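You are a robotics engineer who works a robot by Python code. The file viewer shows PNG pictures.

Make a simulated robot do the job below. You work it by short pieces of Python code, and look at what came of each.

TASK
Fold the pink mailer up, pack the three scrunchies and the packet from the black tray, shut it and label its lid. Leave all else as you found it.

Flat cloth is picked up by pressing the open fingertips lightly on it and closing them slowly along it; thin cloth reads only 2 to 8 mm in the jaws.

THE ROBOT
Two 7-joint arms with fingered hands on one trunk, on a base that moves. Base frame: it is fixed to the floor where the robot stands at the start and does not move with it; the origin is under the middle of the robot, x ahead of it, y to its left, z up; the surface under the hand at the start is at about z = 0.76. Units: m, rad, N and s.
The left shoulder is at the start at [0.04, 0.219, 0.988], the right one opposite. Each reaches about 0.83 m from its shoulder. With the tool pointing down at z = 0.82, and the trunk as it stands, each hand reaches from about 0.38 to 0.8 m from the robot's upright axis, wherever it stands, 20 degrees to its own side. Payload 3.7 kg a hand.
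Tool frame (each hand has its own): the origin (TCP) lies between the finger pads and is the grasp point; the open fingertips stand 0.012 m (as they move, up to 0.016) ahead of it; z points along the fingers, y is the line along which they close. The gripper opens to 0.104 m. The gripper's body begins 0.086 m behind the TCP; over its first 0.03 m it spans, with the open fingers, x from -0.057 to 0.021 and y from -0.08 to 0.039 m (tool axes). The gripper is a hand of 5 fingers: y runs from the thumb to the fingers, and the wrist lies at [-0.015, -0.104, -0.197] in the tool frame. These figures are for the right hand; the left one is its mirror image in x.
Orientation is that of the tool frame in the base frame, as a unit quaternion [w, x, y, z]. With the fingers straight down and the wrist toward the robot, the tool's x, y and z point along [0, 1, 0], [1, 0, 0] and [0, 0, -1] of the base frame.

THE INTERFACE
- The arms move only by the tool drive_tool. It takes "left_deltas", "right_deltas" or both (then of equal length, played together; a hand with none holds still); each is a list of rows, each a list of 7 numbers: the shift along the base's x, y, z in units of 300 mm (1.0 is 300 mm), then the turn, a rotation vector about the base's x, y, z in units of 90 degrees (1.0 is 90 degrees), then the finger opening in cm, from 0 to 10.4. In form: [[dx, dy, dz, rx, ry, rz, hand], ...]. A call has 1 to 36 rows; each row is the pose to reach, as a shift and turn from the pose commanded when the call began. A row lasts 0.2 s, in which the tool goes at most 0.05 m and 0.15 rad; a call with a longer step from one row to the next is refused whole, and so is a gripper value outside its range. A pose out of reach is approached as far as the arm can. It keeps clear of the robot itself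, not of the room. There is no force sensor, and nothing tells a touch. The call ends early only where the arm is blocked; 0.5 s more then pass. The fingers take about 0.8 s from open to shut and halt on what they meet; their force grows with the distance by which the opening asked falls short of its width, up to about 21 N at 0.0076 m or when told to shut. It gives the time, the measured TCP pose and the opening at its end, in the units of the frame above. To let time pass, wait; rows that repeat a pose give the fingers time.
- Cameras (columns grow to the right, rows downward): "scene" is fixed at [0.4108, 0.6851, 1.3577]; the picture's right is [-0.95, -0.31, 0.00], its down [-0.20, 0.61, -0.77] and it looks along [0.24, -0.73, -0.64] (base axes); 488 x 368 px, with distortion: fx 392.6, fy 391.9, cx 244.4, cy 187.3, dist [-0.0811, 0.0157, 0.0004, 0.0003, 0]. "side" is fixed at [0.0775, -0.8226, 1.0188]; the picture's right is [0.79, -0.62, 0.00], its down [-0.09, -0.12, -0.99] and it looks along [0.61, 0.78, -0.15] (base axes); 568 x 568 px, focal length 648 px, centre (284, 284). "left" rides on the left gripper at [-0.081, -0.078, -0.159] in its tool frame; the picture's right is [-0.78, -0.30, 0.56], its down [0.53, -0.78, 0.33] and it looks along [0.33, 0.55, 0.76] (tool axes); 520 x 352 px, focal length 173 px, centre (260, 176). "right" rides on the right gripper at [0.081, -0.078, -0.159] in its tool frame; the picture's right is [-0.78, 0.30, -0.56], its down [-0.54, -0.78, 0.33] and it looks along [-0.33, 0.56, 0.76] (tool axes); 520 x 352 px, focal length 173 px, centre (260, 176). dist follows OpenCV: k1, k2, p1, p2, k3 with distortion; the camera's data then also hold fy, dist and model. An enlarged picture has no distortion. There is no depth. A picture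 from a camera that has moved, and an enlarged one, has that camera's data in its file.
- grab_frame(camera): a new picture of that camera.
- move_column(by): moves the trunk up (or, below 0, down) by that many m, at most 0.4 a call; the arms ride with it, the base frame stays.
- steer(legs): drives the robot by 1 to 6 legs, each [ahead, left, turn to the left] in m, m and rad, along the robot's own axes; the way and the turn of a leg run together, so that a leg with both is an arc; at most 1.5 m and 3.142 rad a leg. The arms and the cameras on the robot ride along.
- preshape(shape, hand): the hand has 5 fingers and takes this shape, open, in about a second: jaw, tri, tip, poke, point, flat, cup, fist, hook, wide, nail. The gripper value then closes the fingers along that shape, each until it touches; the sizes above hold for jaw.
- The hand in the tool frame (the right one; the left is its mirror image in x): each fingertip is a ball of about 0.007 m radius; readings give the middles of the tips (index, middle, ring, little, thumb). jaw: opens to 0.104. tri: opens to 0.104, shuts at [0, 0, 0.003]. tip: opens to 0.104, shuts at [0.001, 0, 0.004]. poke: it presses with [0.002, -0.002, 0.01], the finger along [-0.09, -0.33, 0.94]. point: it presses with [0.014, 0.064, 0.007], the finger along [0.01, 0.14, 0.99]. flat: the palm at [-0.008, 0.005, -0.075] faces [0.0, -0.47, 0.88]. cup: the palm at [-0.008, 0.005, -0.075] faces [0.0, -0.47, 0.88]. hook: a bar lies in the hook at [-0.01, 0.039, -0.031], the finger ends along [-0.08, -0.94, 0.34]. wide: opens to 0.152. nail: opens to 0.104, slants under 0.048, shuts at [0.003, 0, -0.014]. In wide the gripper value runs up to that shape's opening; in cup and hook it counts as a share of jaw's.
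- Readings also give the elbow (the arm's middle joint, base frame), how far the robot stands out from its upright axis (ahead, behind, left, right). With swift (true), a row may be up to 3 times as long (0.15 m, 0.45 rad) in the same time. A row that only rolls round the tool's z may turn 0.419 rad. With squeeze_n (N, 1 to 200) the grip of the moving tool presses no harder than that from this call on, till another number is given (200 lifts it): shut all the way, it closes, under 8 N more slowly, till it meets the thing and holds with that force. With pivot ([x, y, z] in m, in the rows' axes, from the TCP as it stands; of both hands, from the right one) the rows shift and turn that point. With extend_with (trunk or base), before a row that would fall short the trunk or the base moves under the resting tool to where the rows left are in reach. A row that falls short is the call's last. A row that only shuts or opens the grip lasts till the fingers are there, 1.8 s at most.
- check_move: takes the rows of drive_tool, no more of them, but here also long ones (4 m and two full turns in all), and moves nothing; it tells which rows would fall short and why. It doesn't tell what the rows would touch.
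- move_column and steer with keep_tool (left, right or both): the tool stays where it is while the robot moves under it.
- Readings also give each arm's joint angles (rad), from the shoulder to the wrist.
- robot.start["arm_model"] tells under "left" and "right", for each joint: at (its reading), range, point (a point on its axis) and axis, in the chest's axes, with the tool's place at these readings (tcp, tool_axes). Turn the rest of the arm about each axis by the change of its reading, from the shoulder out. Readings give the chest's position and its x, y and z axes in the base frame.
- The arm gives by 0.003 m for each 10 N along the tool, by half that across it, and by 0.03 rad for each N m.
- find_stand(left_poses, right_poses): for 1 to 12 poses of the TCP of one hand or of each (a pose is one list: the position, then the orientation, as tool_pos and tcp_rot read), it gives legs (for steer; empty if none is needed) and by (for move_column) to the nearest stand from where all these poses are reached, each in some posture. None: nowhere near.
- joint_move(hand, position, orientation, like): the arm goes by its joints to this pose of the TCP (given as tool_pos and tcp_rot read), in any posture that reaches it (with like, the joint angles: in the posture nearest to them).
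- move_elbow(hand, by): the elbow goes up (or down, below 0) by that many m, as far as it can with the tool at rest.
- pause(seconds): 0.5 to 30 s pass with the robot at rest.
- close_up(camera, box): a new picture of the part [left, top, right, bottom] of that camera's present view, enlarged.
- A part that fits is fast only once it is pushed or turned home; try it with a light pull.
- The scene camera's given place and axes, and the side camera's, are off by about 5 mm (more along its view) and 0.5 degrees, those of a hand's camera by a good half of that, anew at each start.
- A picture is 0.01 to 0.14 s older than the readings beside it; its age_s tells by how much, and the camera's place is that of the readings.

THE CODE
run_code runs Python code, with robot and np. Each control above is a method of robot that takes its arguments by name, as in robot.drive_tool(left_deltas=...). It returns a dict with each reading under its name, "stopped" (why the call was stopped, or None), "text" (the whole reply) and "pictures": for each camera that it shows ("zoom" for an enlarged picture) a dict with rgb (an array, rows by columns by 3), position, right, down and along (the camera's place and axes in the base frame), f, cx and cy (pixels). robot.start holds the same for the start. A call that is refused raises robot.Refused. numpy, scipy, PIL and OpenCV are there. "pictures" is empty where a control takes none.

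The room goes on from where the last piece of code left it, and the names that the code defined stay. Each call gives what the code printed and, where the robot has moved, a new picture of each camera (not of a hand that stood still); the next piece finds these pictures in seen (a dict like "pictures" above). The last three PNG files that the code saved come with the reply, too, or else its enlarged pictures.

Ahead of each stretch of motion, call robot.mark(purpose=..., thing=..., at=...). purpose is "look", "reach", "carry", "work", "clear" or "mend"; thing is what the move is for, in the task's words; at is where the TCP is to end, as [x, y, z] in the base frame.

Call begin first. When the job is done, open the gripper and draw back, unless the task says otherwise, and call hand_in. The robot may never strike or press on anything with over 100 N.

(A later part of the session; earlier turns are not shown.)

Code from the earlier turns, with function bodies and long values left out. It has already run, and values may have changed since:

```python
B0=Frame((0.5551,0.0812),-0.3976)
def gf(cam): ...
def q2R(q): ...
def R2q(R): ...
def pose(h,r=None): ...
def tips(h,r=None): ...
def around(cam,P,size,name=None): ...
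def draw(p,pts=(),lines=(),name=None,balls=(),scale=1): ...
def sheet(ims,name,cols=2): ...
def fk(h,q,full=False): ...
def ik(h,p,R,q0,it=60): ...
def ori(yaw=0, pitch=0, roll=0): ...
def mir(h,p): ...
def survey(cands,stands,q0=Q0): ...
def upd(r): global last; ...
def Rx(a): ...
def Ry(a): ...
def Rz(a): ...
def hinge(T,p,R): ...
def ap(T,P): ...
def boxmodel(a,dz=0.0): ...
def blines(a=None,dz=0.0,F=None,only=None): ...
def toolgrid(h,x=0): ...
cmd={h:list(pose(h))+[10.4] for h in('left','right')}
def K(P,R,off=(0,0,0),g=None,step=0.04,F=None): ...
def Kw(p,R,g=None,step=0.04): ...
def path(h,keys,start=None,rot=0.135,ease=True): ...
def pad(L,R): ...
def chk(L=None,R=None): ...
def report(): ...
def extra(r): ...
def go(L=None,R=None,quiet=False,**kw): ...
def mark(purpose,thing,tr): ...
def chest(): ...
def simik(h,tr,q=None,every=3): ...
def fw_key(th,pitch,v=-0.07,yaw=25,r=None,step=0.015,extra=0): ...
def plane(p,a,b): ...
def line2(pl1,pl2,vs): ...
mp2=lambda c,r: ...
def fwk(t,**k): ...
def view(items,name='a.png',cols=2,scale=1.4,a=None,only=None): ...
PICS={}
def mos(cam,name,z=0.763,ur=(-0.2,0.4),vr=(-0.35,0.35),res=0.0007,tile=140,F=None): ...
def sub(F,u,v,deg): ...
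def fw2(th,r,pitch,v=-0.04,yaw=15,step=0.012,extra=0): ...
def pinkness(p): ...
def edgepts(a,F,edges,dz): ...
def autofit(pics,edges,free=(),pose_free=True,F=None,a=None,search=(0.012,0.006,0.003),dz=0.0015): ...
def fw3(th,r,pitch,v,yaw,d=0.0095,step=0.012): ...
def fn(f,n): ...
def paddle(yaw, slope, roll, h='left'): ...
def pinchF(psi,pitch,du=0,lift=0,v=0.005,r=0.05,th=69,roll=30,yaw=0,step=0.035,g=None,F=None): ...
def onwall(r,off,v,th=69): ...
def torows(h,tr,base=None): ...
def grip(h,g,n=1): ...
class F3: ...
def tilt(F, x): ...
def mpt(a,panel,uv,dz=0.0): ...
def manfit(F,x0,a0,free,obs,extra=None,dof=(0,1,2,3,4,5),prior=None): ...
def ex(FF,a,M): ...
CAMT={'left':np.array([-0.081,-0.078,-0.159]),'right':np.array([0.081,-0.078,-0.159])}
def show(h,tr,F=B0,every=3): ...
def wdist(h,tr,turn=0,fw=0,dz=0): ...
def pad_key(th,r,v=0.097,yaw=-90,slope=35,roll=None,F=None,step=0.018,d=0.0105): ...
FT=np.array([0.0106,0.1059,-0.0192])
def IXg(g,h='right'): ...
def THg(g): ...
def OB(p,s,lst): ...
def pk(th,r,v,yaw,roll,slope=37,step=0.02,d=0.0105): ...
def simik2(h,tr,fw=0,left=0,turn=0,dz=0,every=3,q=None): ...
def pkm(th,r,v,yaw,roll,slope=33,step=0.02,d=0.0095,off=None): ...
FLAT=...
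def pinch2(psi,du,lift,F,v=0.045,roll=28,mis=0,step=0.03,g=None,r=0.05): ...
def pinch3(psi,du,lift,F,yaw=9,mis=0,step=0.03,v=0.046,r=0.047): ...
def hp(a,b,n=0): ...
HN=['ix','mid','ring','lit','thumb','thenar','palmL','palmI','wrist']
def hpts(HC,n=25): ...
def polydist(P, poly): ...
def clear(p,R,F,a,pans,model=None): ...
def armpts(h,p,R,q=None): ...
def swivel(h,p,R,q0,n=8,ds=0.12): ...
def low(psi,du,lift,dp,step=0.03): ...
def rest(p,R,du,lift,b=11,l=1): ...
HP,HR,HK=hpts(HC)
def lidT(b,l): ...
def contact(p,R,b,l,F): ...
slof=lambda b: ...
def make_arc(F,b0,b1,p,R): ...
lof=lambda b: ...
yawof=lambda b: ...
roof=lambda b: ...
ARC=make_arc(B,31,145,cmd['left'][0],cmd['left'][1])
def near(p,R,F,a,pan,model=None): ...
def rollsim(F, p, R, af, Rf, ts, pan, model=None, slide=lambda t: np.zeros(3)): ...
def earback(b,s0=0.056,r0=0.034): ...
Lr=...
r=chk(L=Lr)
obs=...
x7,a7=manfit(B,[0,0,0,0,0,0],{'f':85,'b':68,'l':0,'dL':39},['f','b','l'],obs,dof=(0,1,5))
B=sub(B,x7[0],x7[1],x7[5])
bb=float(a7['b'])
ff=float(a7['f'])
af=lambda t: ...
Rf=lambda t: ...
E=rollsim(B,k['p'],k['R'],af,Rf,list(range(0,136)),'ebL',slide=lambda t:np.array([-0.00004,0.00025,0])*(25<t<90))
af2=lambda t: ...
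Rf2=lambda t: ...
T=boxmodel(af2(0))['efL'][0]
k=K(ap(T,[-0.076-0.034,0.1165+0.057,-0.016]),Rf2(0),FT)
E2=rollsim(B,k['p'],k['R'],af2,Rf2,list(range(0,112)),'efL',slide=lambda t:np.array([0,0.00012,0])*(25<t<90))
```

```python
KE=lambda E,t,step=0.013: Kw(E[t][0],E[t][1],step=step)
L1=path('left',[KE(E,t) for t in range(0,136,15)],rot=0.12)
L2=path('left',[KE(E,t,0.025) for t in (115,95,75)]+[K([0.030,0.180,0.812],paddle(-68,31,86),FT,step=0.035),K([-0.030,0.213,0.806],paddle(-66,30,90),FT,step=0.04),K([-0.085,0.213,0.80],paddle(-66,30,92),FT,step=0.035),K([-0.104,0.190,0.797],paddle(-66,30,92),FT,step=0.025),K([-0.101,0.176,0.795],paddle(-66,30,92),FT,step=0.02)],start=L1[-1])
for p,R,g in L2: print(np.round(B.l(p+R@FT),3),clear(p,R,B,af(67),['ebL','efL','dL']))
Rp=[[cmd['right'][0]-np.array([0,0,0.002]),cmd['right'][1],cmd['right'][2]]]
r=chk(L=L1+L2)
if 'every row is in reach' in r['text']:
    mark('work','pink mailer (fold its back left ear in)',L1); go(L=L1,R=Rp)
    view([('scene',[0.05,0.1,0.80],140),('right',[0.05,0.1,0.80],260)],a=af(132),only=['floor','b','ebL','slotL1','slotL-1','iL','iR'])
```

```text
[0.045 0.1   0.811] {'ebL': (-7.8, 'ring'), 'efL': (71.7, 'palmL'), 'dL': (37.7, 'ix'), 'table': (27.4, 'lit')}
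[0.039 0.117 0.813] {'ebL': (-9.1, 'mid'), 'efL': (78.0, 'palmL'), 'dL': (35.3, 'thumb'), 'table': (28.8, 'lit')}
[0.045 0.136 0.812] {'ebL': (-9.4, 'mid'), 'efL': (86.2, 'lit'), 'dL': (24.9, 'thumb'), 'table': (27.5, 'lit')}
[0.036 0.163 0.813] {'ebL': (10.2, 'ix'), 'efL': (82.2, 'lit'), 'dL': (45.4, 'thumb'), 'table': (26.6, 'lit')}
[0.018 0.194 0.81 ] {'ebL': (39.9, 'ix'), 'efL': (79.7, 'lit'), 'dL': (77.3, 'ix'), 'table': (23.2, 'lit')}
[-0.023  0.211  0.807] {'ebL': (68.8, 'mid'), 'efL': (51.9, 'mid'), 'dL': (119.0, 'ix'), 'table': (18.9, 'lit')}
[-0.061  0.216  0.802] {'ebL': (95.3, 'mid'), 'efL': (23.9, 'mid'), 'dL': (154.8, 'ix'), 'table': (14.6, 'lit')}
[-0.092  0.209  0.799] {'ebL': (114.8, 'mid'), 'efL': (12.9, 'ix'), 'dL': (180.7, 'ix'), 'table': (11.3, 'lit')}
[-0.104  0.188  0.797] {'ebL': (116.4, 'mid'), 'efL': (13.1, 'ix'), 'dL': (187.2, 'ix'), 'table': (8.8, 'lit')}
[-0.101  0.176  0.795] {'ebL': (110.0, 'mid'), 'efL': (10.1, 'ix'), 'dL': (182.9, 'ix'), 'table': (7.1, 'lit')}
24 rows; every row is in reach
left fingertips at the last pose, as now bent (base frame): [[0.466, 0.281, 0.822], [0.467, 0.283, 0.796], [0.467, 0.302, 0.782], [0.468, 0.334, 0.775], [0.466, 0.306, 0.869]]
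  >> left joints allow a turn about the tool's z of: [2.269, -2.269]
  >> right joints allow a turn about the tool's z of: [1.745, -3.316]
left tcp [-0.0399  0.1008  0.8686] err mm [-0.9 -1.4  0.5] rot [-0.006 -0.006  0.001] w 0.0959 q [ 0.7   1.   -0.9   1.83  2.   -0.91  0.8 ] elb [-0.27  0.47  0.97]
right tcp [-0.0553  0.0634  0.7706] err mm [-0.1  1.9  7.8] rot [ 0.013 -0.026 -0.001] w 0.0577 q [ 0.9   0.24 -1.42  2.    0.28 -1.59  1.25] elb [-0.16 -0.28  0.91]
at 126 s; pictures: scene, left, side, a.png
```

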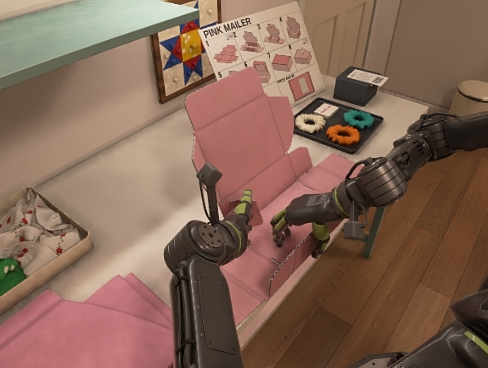

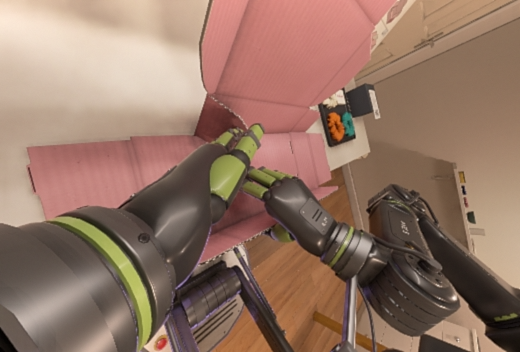

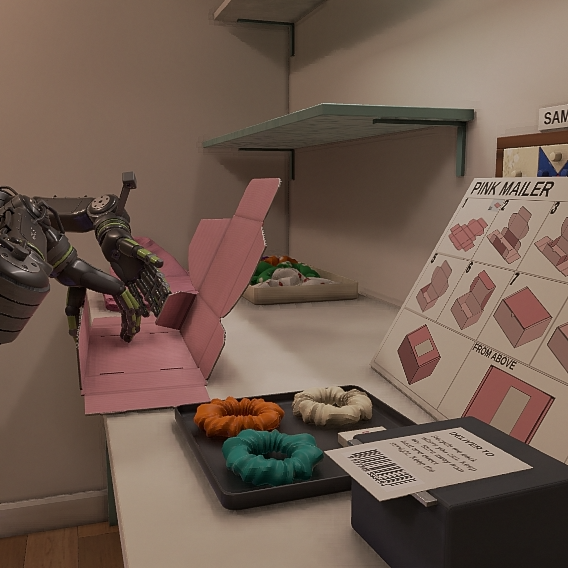

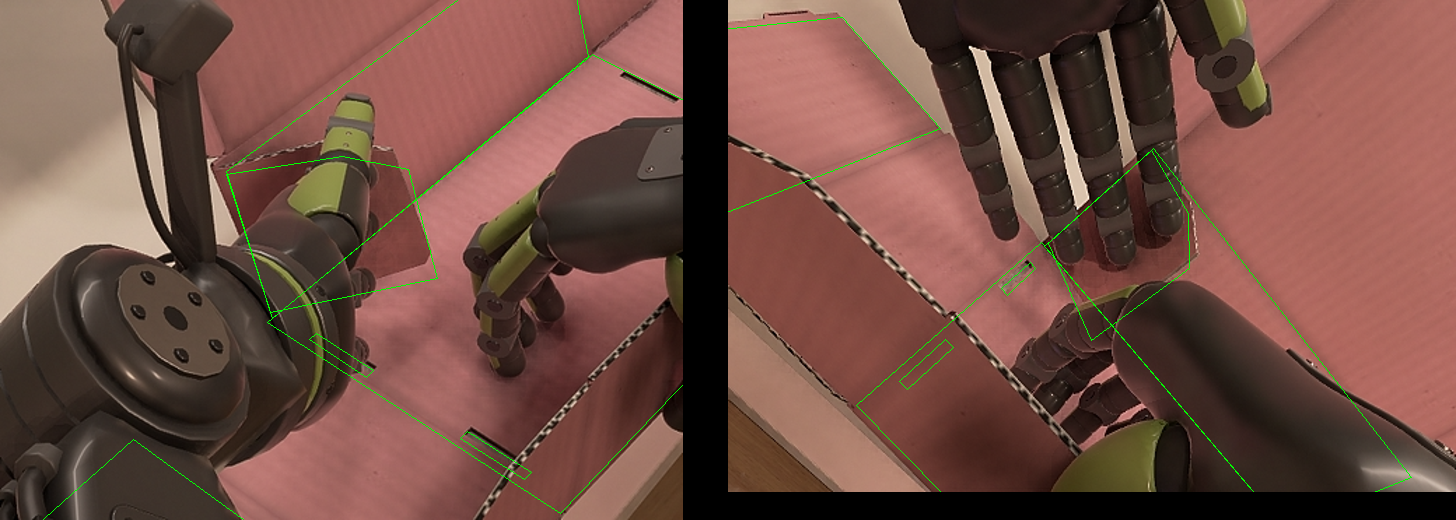

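```python
L3=path('left',[KE(E2,t) for t in (0,15,30,45,60,75,90,100,110)],start=L2[-1],rot=0.12)
L4=path('left',[KE(E2,t,0.025) for t in (90,70)]+[K([-0.050,0.19,0.808],paddle(-74,32,75),FT,step=0.04),K([-0.045,0.25,0.808],paddle(-80,33,35),FT,step=0.04),K([-0.038,0.298,0.800],paddle(-84,34,-10),FT,step=0.04)],start=L3[-1],rot=0.145)
for p,R,g in L4: print(np.round(B.l(p+R@FT),3),clear(p,R,B,af2(55),['ebL','efL','iL']),np.round(B.l(p+R@CAMT['left']),3))
simik2('left',L2+L3+L4,every=5); r=chk(L=L2+L3+L4)
```

```text
[-0.031  0.128  0.8  ] {'ebL': (38.0, 'ring'), 'efL': (-8.7, 'mid'), 'iL': (19.7, 'lit'), 'table': (13.3, 'lit')} [-0.017  0.278  0.997]
[-0.04   0.154  0.798] {'ebL': (46.7, 'mid'), 'efL': (-4.6, 'ix'), 'iL': (8.4, 'lit'), 'table': (11.4, 'lit')} [-0.036  0.307  0.994]
[-0.046  0.176  0.804] {'ebL': (61.1, 'mid'), 'efL': (16.3, 'ix'), 'iL': (15.3, 'lit'), 'table': (18.3, 'lit')} [-0.035  0.334  0.995]
[-0.051  0.194  0.808] {'ebL': (75.2, 'mid'), 'efL': (33.6, 'ix'), 'iL': (22.0, 'lit'), 'table': (24.2, 'lit')} [-0.032  0.357  0.994]
[-0.053  0.208  0.809] {'ebL': (84.9, 'ix'), 'efL': (46.7, 'ix'), 'iL': (26.5, 'ring'), 'table': (27.7, 'lit')} [-0.021  0.378  0.987]
[-0.052  0.222  0.81 ] {'ebL': (93.0, 'ix'), 'efL': (59.6, 'ix'), 'iL': (29.1, 'ring'), 'table': (32.1, 'ring')} [-0.008  0.398  0.979]
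[-0.048  0.235  0.81 ] {'ebL': (101.4, 'ix'), 'efL': (72.2, 'mid'), 'iL': (31.2, 'ring'), 'table': (34.2, 'ring')} [0.006 0.419 0.969]
[-0.045  0.247  0.809] {'ebL': (110.4, 'ix'), 'efL': (82.8, 'mid'), 'iL': (31.7, 'ring'), 'table': (34.7, 'ring')} [0.017 0.438 0.955]
[-0.044  0.258  0.805] {'ebL': (119.6, 'mid'), 'efL': (93.5, 'mid'), 'iL': (30.6, 'ring'), 'table': (33.6, 'ring')} [0.022 0.456 0.941]
[-0.044  0.269  0.803] {'ebL': (128.4, 'mid'), 'efL': (103.8, 'mid'), 'iL': (30.6, 'ring'), 'table': (33.4, 'ring')} [0.025 0.473 0.927]
[-0.043  0.278  0.801] {'ebL': (136.5, 'mid'), 'efL': (113.1, 'mid'), 'iL': (30.5, 'mid'), 'table': (33.2, 'mid')} [0.026 0.489 0.914]
[-0.041  0.287  0.8  ] {'ebL': (143.8, 'mid'), 'efL': (121.3, 'mid'), 'iL': (31.6, 'mid'), 'table': (32.3, 'mid')} [0.025 0.504 0.901]
[-0.039  0.294  0.8  ] {'ebL': (150.1, 'mid'), 'efL': (128.4, 'mid'), 'iL': (34.3, 'mid'), 'table': (32.0, 'mid')} [0.024 0.517 0.89 ]
[-0.038  0.298  0.8  ] {'ebL': (153.0, 'mid'), 'efL': (131.7, 'mid'), 'iL': (36.1, 'mid'), 'table': (32.0, 'mid')} [0.022 0.524 0.884]
0 [ 0.69  1.   -0.87  1.78  2.07 -0.99  0.72] err 0.000 0.00 elb [-0.34  0.45  0.96] wr [-0.09  0.3   0.96] d 0.416
5 [ 0.4   1.23 -0.65  1.66  2.37 -1.3   0.17] err 0.000 0.00 elb [-0.4   0.49  1.  ] wr [-0.12  0.43  0.94] d 0.443
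10 [ 0.11  1.4  -0.59  1.96  2.42 -1.03  0.06] err 0.000 0.00 elb [-0.44  0.5   1.04] wr [-0.19  0.39  0.93] d 0.374
15 [ 0.52  1.   -0.65  1.65  2.15 -1.47  0.29] err 0.000 0.00 elb [-0.36  0.45  0.95] wr [-0.08  0.36  0.94] d 0.443
20 [ 0.39  1.13 -0.58  1.68  2.3  -1.41  0.36] err 0.000 0.00 elb [-0.39  0.48  0.97] wr [-0.11  0.4   0.93] d 0.438
25 [ 0.32  1.17 -0.52  1.45  2.57 -1.53  0.83] err 0.000 0.00 elb [-0.4   0.48  0.98] wr [-0.12  0.48  0.91] d 0.483
30 [ 0.22  1.19 -0.41  1.34  2.67 -1.45  1.42] err 0.000 0.00 elb [-0.42  0.49  0.98] wr [-0.14  0.52  0.9 ] d 0.503
31 [ 0.2   1.18 -0.38  1.33  2.66 -1.44  1.5 ] err 0.000 0.00 elb [-0.42  0.48  0.98] wr [-0.14  0.53  0.9 ] d 0.504
32 rows; every row is in reach
left fingertips at the last pose, as now bent (base frame): [[0.597, 0.376, 0.804], [0.573, 0.371, 0.801], [0.553, 0.383, 0.809], [0.537, 0.407, 0.826], [0.635, 0.407, 0.824]]
at 126 s; pictures: scene, side
```

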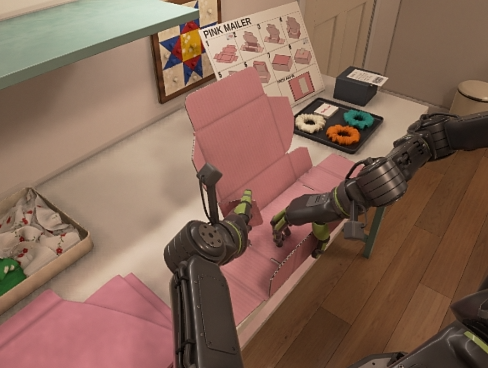

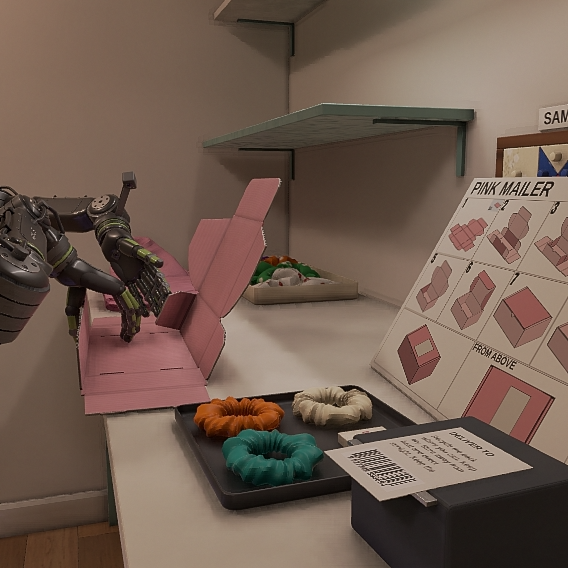

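```python
mark('work','pink mailer (fold its front left ear in)',L3); go(L=L2+L3)
view([('scene',[-0.02,0.1,0.80],140),('right',[-0.02,0.1,0.80],260)],a=dict(af2(108),ebL=62),only=['floor','b','ebL','efL','f','slotL1','slotL-1','iL','iR'])
```

```text
>> left joints allow a turn about the tool's z of: [1.396, -2.443]
left tcp [-0.1057  0.1719  0.8538] err mm [-1.4 -0.5  0.5] rot [-0.004  0.002 -0.002] w 0.0002 q [ 0.7   0.92 -0.83  1.57  2.16 -1.54  0.26] elb [-0.26  0.46  0.95]
right tcp [-0.0552  0.0635  0.7705] err mm [-0.   1.9  7.7] rot [ 0.013 -0.026 -0.001] w 0.0576 q [ 0.9   0.24 -1.42  2.    0.28 -1.59  1.25] elb [-0.15 -0.28  0.91]
at 130 s; pictures: scene, left, side, a.png
```

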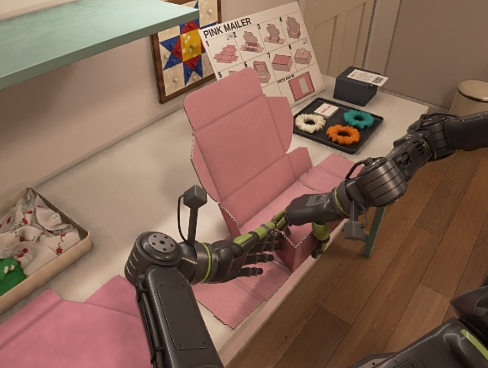

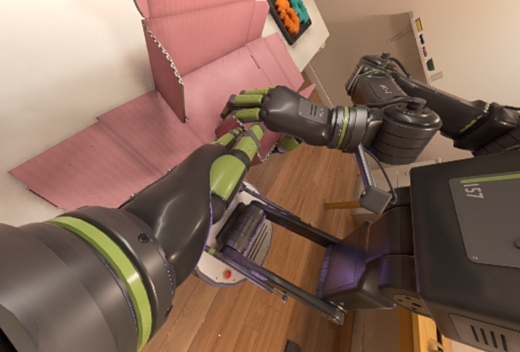

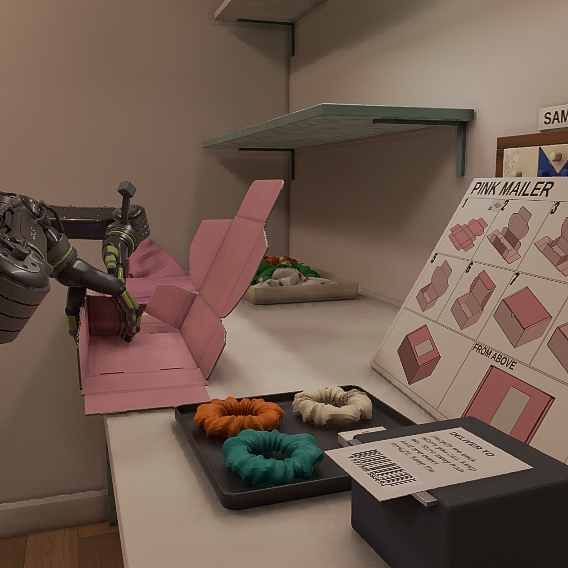

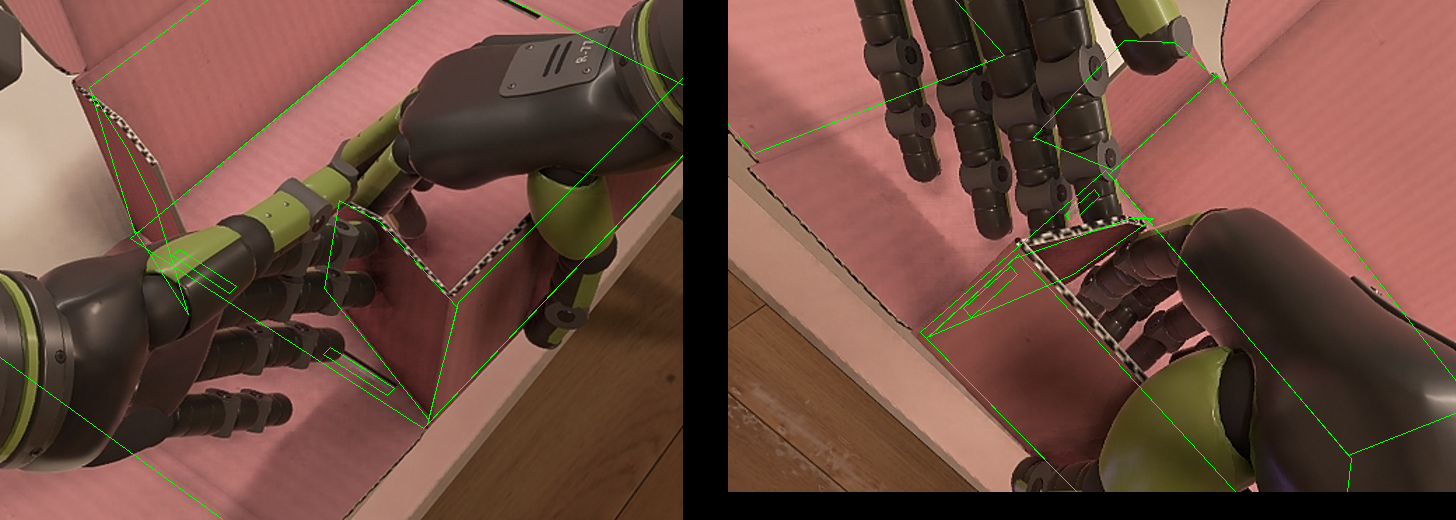

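```python
thp=B.l(cmd['right'][0]+cmd['right'][1]@THg(5.7)); print(thp)
Rg=path('right',[K(thp+[0,0.001,0.008],ori(16,7,0),THg(3.2),g=3.2,step=0.012),K([-0.0925,0.055,0.782],ori(14,14,0),THg(0.9),g=0.9,step=0.012)])
Rg+= [[Rg[-1][0],Rg[-1][1],0.0]]*2
for p,R,g in Rg: print(np.round(B.l(p+R@IXg(g)),3),np.round(B.l(p+R@THg(g)),3),round(g,1))
Rall=[cmd['right']]*7+Rg
r=chk(L=L4,R=Rall)
if 'every row is in reach' in r['text']:
    mark('reach','pink mailer (front wall, to tilt it)',Rg); go(L=L4,R=Rall,squeeze_n=16)
    print(np.round(B.l(tips('right')),3))
    view([('scene',[0.0,0.1,0.80],200),('right',[0.0,0.1,0.80],330),('side',[0.04,-0.1,0.86],330)],a={'f':70,'b':67,'l':0,'dL':39,'ebL':65,'efL':55})
```

```text
[-0.0895  0.0508  0.7595]
[-0.033  0.074  0.765] [-0.09   0.051  0.762] 4.7
[-0.05   0.07   0.773] [-0.09   0.052  0.769] 2.9
[-0.064  0.067  0.782] [-0.092  0.054  0.777] 1.6
[-0.072  0.066  0.786] [-0.093  0.055  0.782] 0.9
[-0.076  0.065  0.785] [-0.088  0.056  0.783] 0.0
[-0.076  0.065  0.785] [-0.088  0.056  0.783] 0.0
14 rows; every row is in reach
left fingertips at the last pose, as now bent (base frame): [[0.597, 0.377, 0.801], [0.573, 0.371, 0.801], [0.553, 0.383, 0.809], [0.537, 0.407, 0.826], [0.635, 0.408, 0.824]]
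right fingertips at the last pose, as now bent (base frame): [[0.478, 0.165, 0.791], [0.476, 0.149, 0.793], [0.466, 0.135, 0.794], [0.464, 0.119, 0.806], [0.408, 0.171, 0.775]]
  >> left joints allow a turn about the tool's z of: [3.316, -0.698]
  >> right joints allow a turn about the tool's z of: [0.349, -1.571]
left tcp [-0.0208  0.3341  0.9013] err mm [-1.1 -0.4  1.2] rot [-0.001 -0.005  0.003] w 0.0002 q [ 0.23  1.23 -0.47  1.36  2.73 -1.4   1.45] elb [-0.36  0.51  0.99]
right tcp [-0.0809  0.0576  0.7875] err mm [ 0.7 -0.1  0.7] rot [-0.001 -0.001 -0.002] w 0.0097 q [ 0.86  0.24 -1.54  2.16  0.   -1.72  1.39] elb [-0.17 -0.28  0.9 ]
[[-0.07   0.066  0.786]
 [-0.069  0.049  0.788]
 [-0.067  0.033  0.789]
 [-0.064  0.017  0.802]
 [-0.083  0.059  0.787]]
at 134 s; pictures: scene, right, left, side, a.png
```

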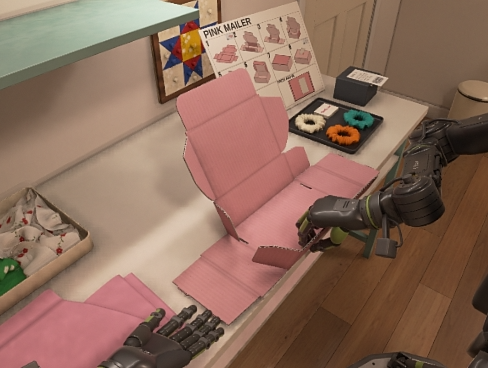

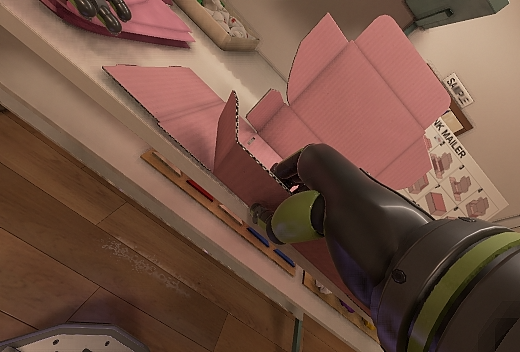

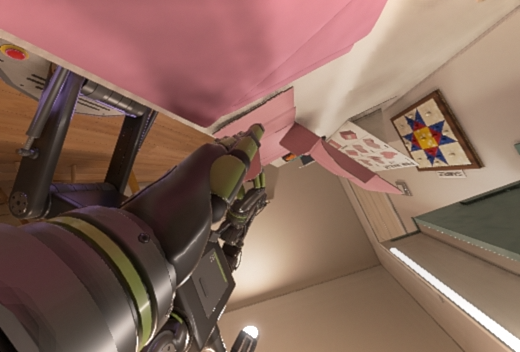

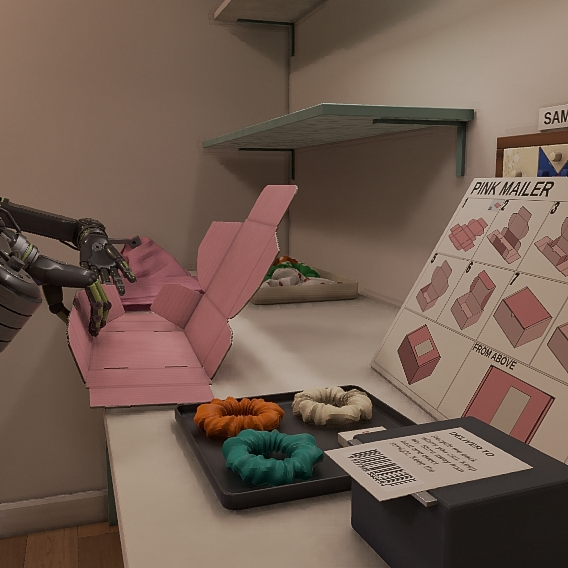

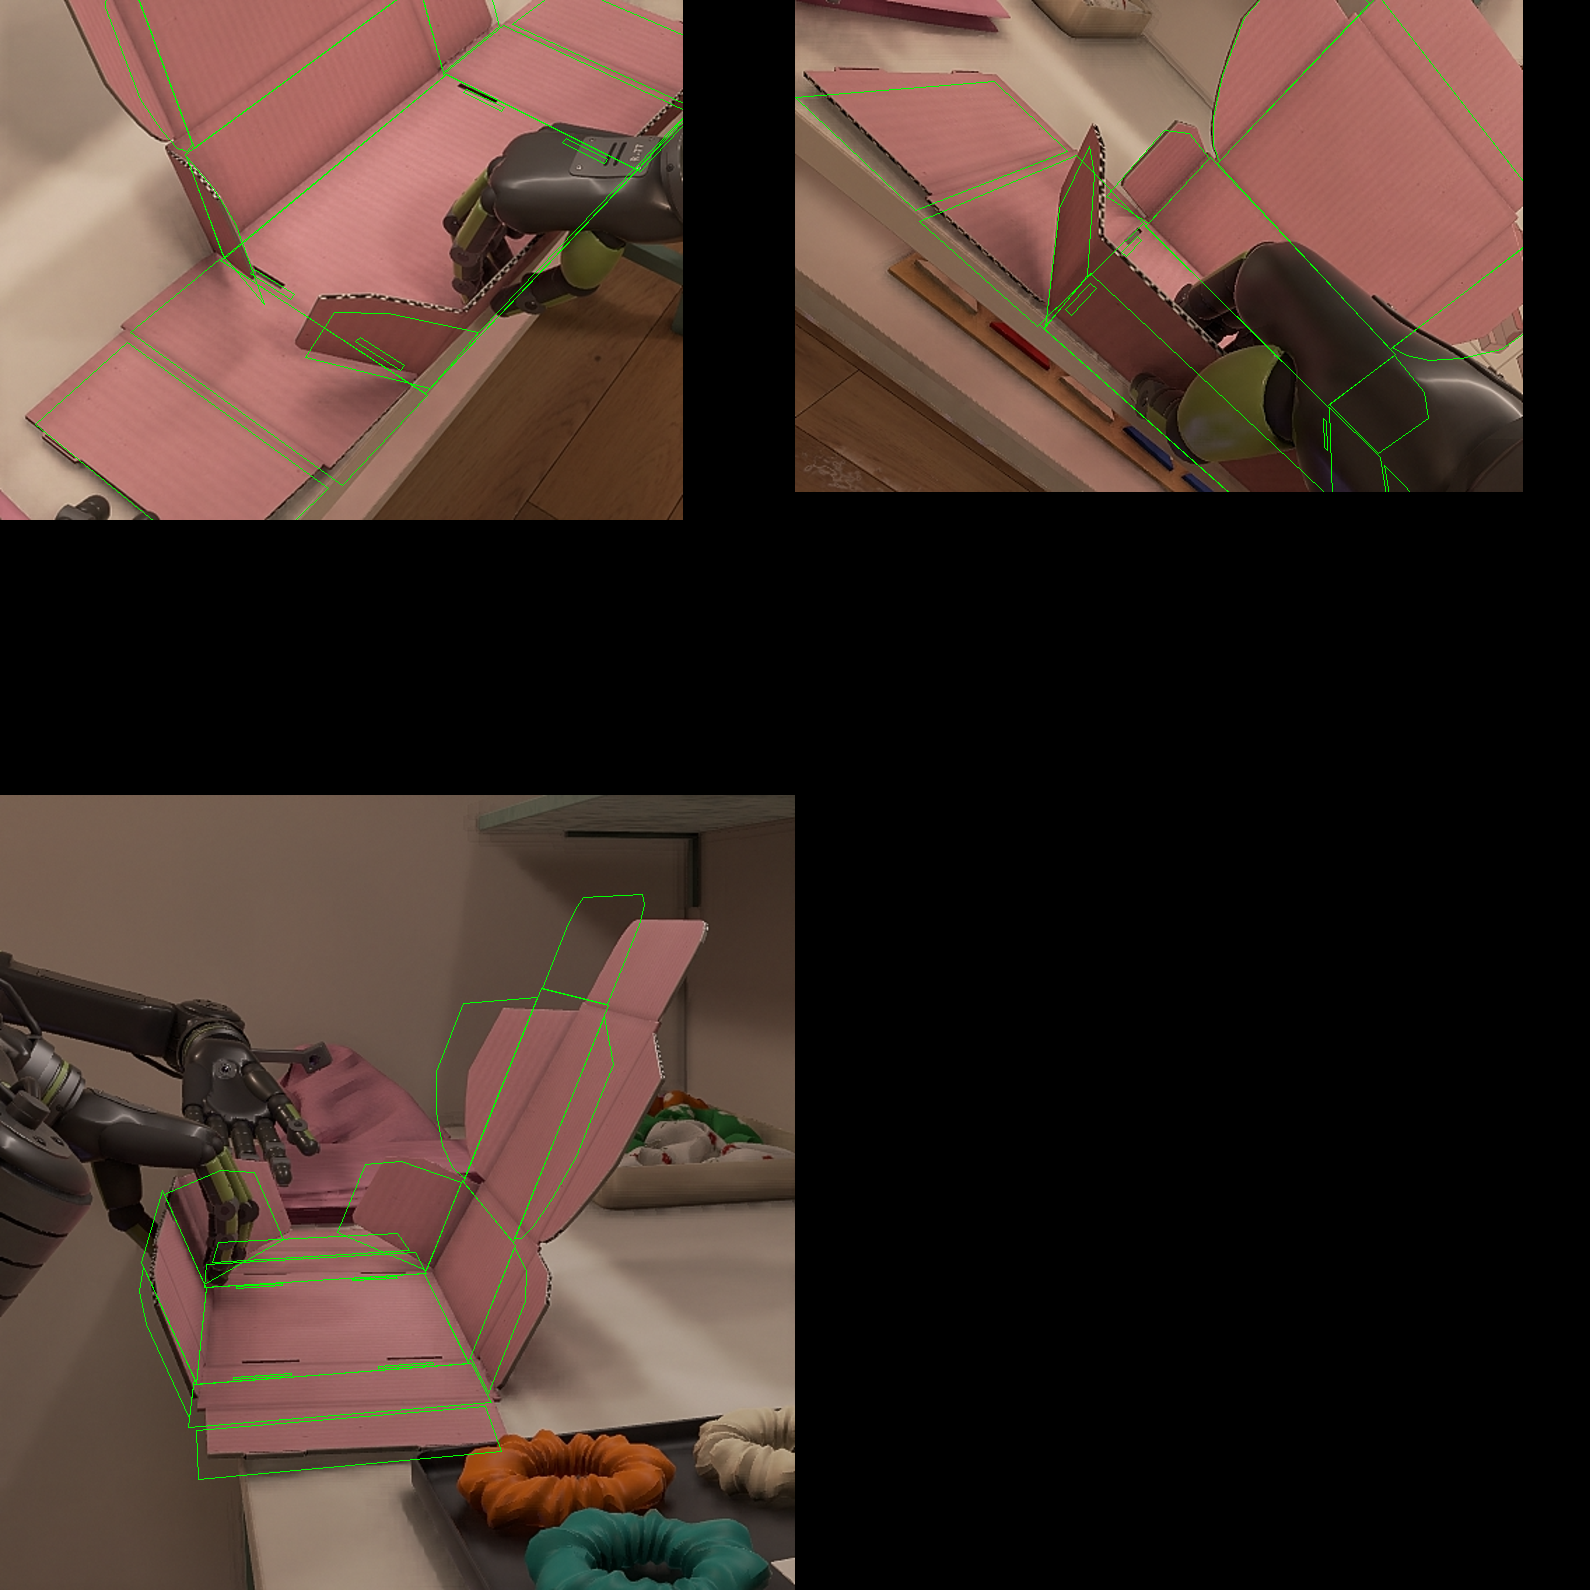

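```python
obs=OB(PICS[0],1.4,[((26,418),'iL',(0.0707,0.2735)),((121,325),'oL',(0.0776,0.195)),((322,296),'efL',(-0.1332,0.1887)),((295,345),'efL',(-0.079,0.1887)),((478,93),'floor',(0.040,-0.1133)),((251,277),'ebL',(0.079,0.1887)),((333,467),'oL',(-0.0776,0.195))])+\
OB(PICS[1],1.4,[((11,73),'iL',(-0.0707,0.2735)),((203,75),'iL',(0.0707,0.2735)),((300,124),'efL',(-0.1332,0.1887)),((382,122),'ebL',(0.1332,0.1887)),((327,184),'ebL',(0.079,0.1887))])+\
OB(PICS[2],1.4,[((208,658),'iR',(-0.0707,-0.2735)),((705,127),'t',(0.369,-0.085)),((504,213),'dL',(0.269,0.1735)),((663,283),'dR',(0.269,-0.1735)),((549,505),'ebR',(0.1332,-0.1887)),((271,566),'floor',(-0.040,-0.1133)),((414,563),'floor',(0.040,-0.1133)),((354,423),'ebL',(0.079,0.1887))])
x8,a8=manfit(B,[0.004,0,0.004,0,3,0],{'f':70,'b':65,'l':0,'dL':39,'ebL':65,'efL':55},['f','b','l','ebL','efL','dL'],obs)
F8=tilt(B,x8); print('TCP in box',F8.R.T@(pose('right')[0]-F8.w([0,0,0])))
sheet([draw(PICS[i],lines=blines(a8,F=F8),scale=1.4) for i in range(3)],'a.png',2)
```

```text
x [ 0.0056  0.0014  0.0065 -0.0842  3.3089 -0.1468] {'f': 67.4, 'b': 62.0, 'l': 1.1, 'ebL': 67.0, 'efL': 52.8, 'dL': 40.6} res mm [-0.2 -0.2  0.3  0.9  0.2  1.3 -0.5  0.4 -0.3 -0.   0.9  2.8 -0.8  0.7  1.   0.8  0.9  1.6  2.  -1.1  2.3 -2.   0.4 -1.2  0.3  0.6  0.6 -1.1 -0.3
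  0.5 -0.1  0.9 -0.5  0.9  0.7 -0.7  0.2 -0.6 -2.2 -0. ]
TCP in box [-0.0877  0.056   0.776 ]
at 134 s; pictures: a.png
```

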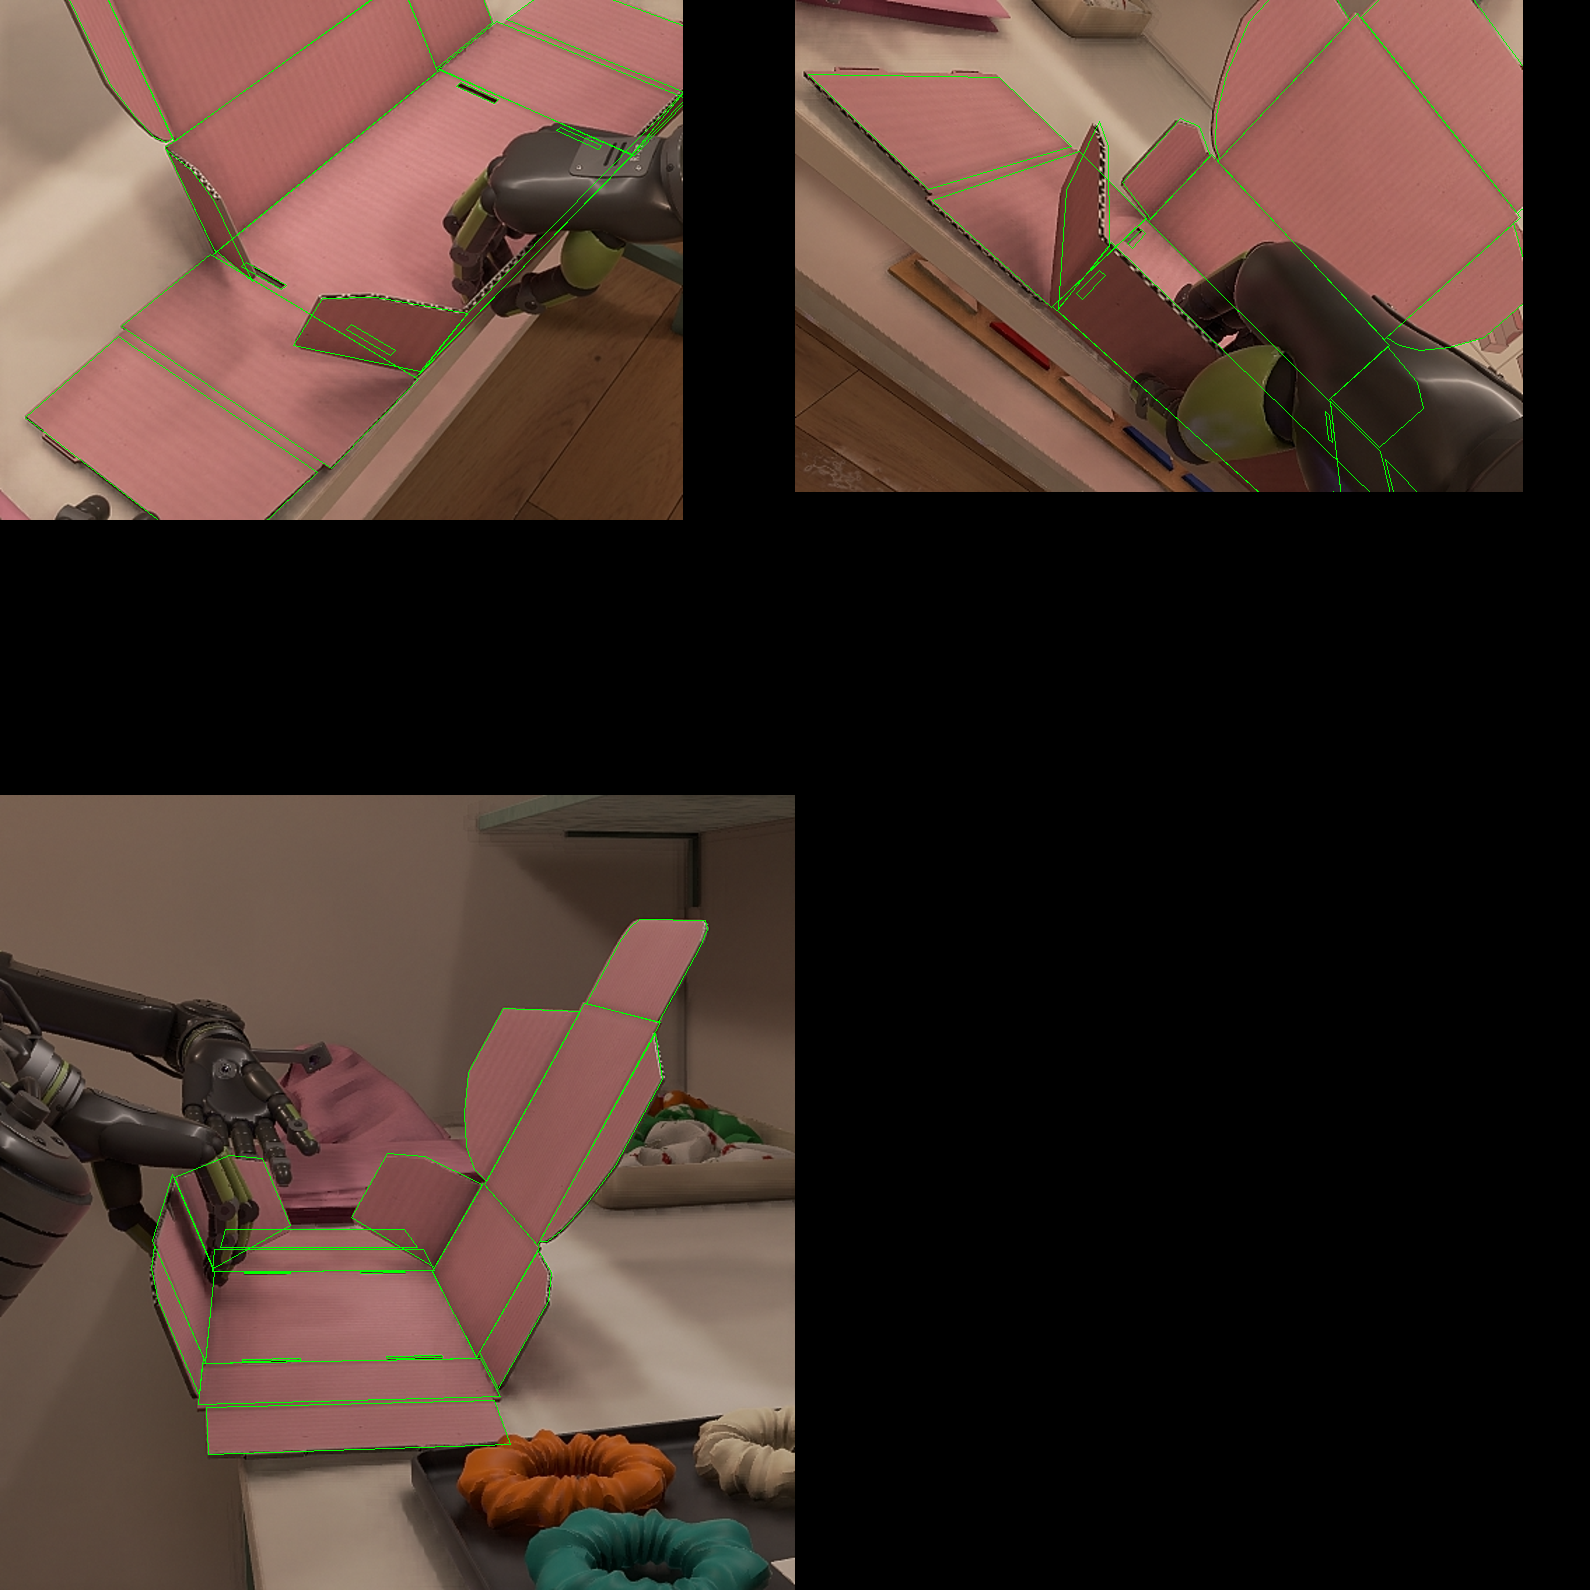

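```python
B=sub(B,x8[0],x8[1],x8[5]); ANG=dict(a8); print('in B0',B0.l(B.w([0,0,0])),np.degrees(B.th-B0.th))
def tiltF(psi,F=None):
    F=F or B; a=np.radians(psi); return tilt(F,[0.076-0.076*np.cos(a),0,0.076*np.sin(a),0,psi,0])
Pb=np.array([-0.0877,0.056,0.776])
def tk(psi,pitch,step=0.02,dz=0): return Kw(tiltF(psi).w(Pb)+[0,0,dz],B.R@ori(14,pitch,0),step=step)
Rt=path('right',[tk(12,7),tk(23,-2)])
def stack(p,R):
    W=B0.l(HP@R.T+p); m=(W[:,1]+HR>0.285)&(W[:,0]+HR>-0.11); return round(float((W[m,2]-HR[m]).min()-0.785)*1000,1) if m.any() else None
Lu=path('left',[K([-0.036,0.272,0.784],paddle(-85,34,-14),FT,step=0.02),K([-0.034,0.241,0.7745],paddle(-86,32,-15),FT,step=0.018)])
for p,R,g in Lu: print(np.round(B.l(p+R@FT),3),clear(p,R,tiltF(23),ANG,['iL']),stack(p,R))
Lall=[cmd['left']]*(len(Rt)-1)+Lu
r=chk(L=Lall,R=Rt)
```

```text
in B0 [-0.0516 -0.0217  0.    ] 0.0610109798268761
[-0.04   0.288  0.793] {'iL': (12.2, 'mid'), 'table': (25.4, 'mid')} 2.6
[-0.036  0.272  0.784] {'iL': (9.2, 'ix'), 'table': (15.8, 'mid')} -1.5
[-0.033  0.252  0.777] {'iL': (7.1, 'ix'), 'table': (9.1, 'mid')} -0.5
[-0.034  0.241  0.775] {'iL': (6.6, 'ix'), 'table': (6.5, 'mid')} -2.3
6 rows; every row is in reach
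left fingertips at the last pose, as now bent (base frame): [[0.586, 0.32, 0.779], [0.561, 0.316, 0.775], [0.541, 0.328, 0.785], [0.527, 0.352, 0.802], [0.624, 0.353, 0.793]]
right fingertips at the last pose, as now bent (base frame): [[0.47, 0.163, 0.834], [0.466, 0.146, 0.836], [0.461, 0.131, 0.838], [0.461, 0.115, 0.85], [0.456, 0.161, 0.838]]
at 134 s; pictures: scene, side
```

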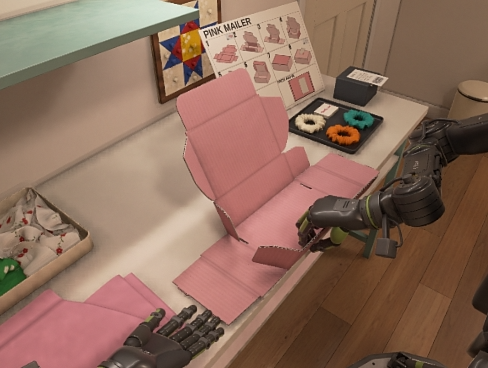

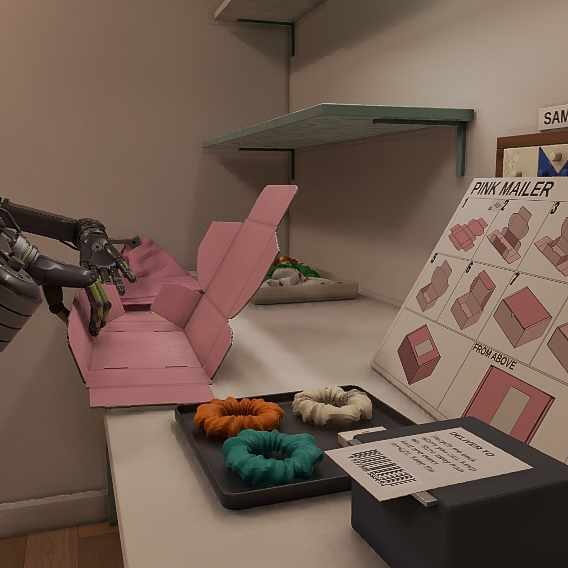

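```python
Rt=path('right',[tk(14,6,0.024),tk(28,-6,0.024)])
Lu=path('left',[K([-0.038,0.274,0.791],paddle(-86,35,-15),FT,step=0.02),K([-0.036,0.243,0.783],paddle(-87,34,-16),FT,step=0.018)])
for p,R,g in Lu: print(np.round(B.l(p+R@FT),3),clear(p,R,tiltF(28),ANG,['iL']),stack(p,R))
Lall=[cmd['left']]*(len(Rt))+Lu
r=chk(L=Lall,R=Rt)
if 'every row is in reach' in r['text']:
    mark('work','pink mailer (tilt it to get under its left side flap)',Rt); go(R=Rt)
    view([('scene',[0.0,0.15,0.80],200),('right',[0.0,0.15,0.80],330),('side',[0.04,-0.1,0.86],330)],a=ANG) if False else None
    sheet([draw(around(c,B.w(P),s),lines=blines(ANG,F=tiltF(28)),balls=[(Lu[-1][0]+Lu[-1][1]@t,0.007) for t in FLAT],scale=1.4) for c,P,s in [('scene',[0.0,0.15,0.80],200),('right',[0.0,0.15,0.80],330),('side',[0.04,-0.1,0.86],330),('left',[-0.03,0.27,0.80],200)]],'a.png',2)
```

```text
[-0.041  0.288  0.796] {'iL': (18.7, 'mid'), 'table': (28.1, 'mid')} 5.3
[-0.037  0.272  0.79 ] {'iL': (11.6, 'ix'), 'table': (22.2, 'mid')} 5.1
[-0.035  0.253  0.785] {'iL': (8.3, 'ix'), 'table': (17.2, 'mid')} 8.7
[-0.036  0.243  0.783] {'iL': (7.7, 'ix'), 'table': (15.0, 'mid')} 7.4
7 rows; every row is in reach
left fingertips at the last pose, as now bent (base frame): [[0.585, 0.322, 0.788], [0.56, 0.318, 0.784], [0.54, 0.33, 0.794], [0.526, 0.354, 0.812], [0.623, 0.355, 0.803]]
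right fingertips at the last pose, as now bent (base frame): [[0.476, 0.16, 0.845], [0.472, 0.144, 0.848], [0.468, 0.128, 0.85], [0.469, 0.112, 0.862], [0.462, 0.158, 0.851]]
  >> right joints allow a turn about the tool's z of: [1.92, -4.014]
left tcp [-0.0272  0.3326  0.9014] err mm [-1.  -0.5  1.3] rot [-0.001 -0.005  0.003] w 0.0002 q [ 0.22  1.23 -0.47  1.36  2.74 -1.4   1.45] elb [-0.37  0.51  0.99]
right tcp [-0.0616  0.0545  0.8503] err mm [ 0.2 -1.5 -0.9] rot [-0.003  0.002 -0.004] w 0.0071 q [ 1.06  0.16 -1.23  2.    0.62 -1.85  1.24] elb [-0.13 -0.25  0.95]
at 135 s; pictures: scene, right, side, a.png
```

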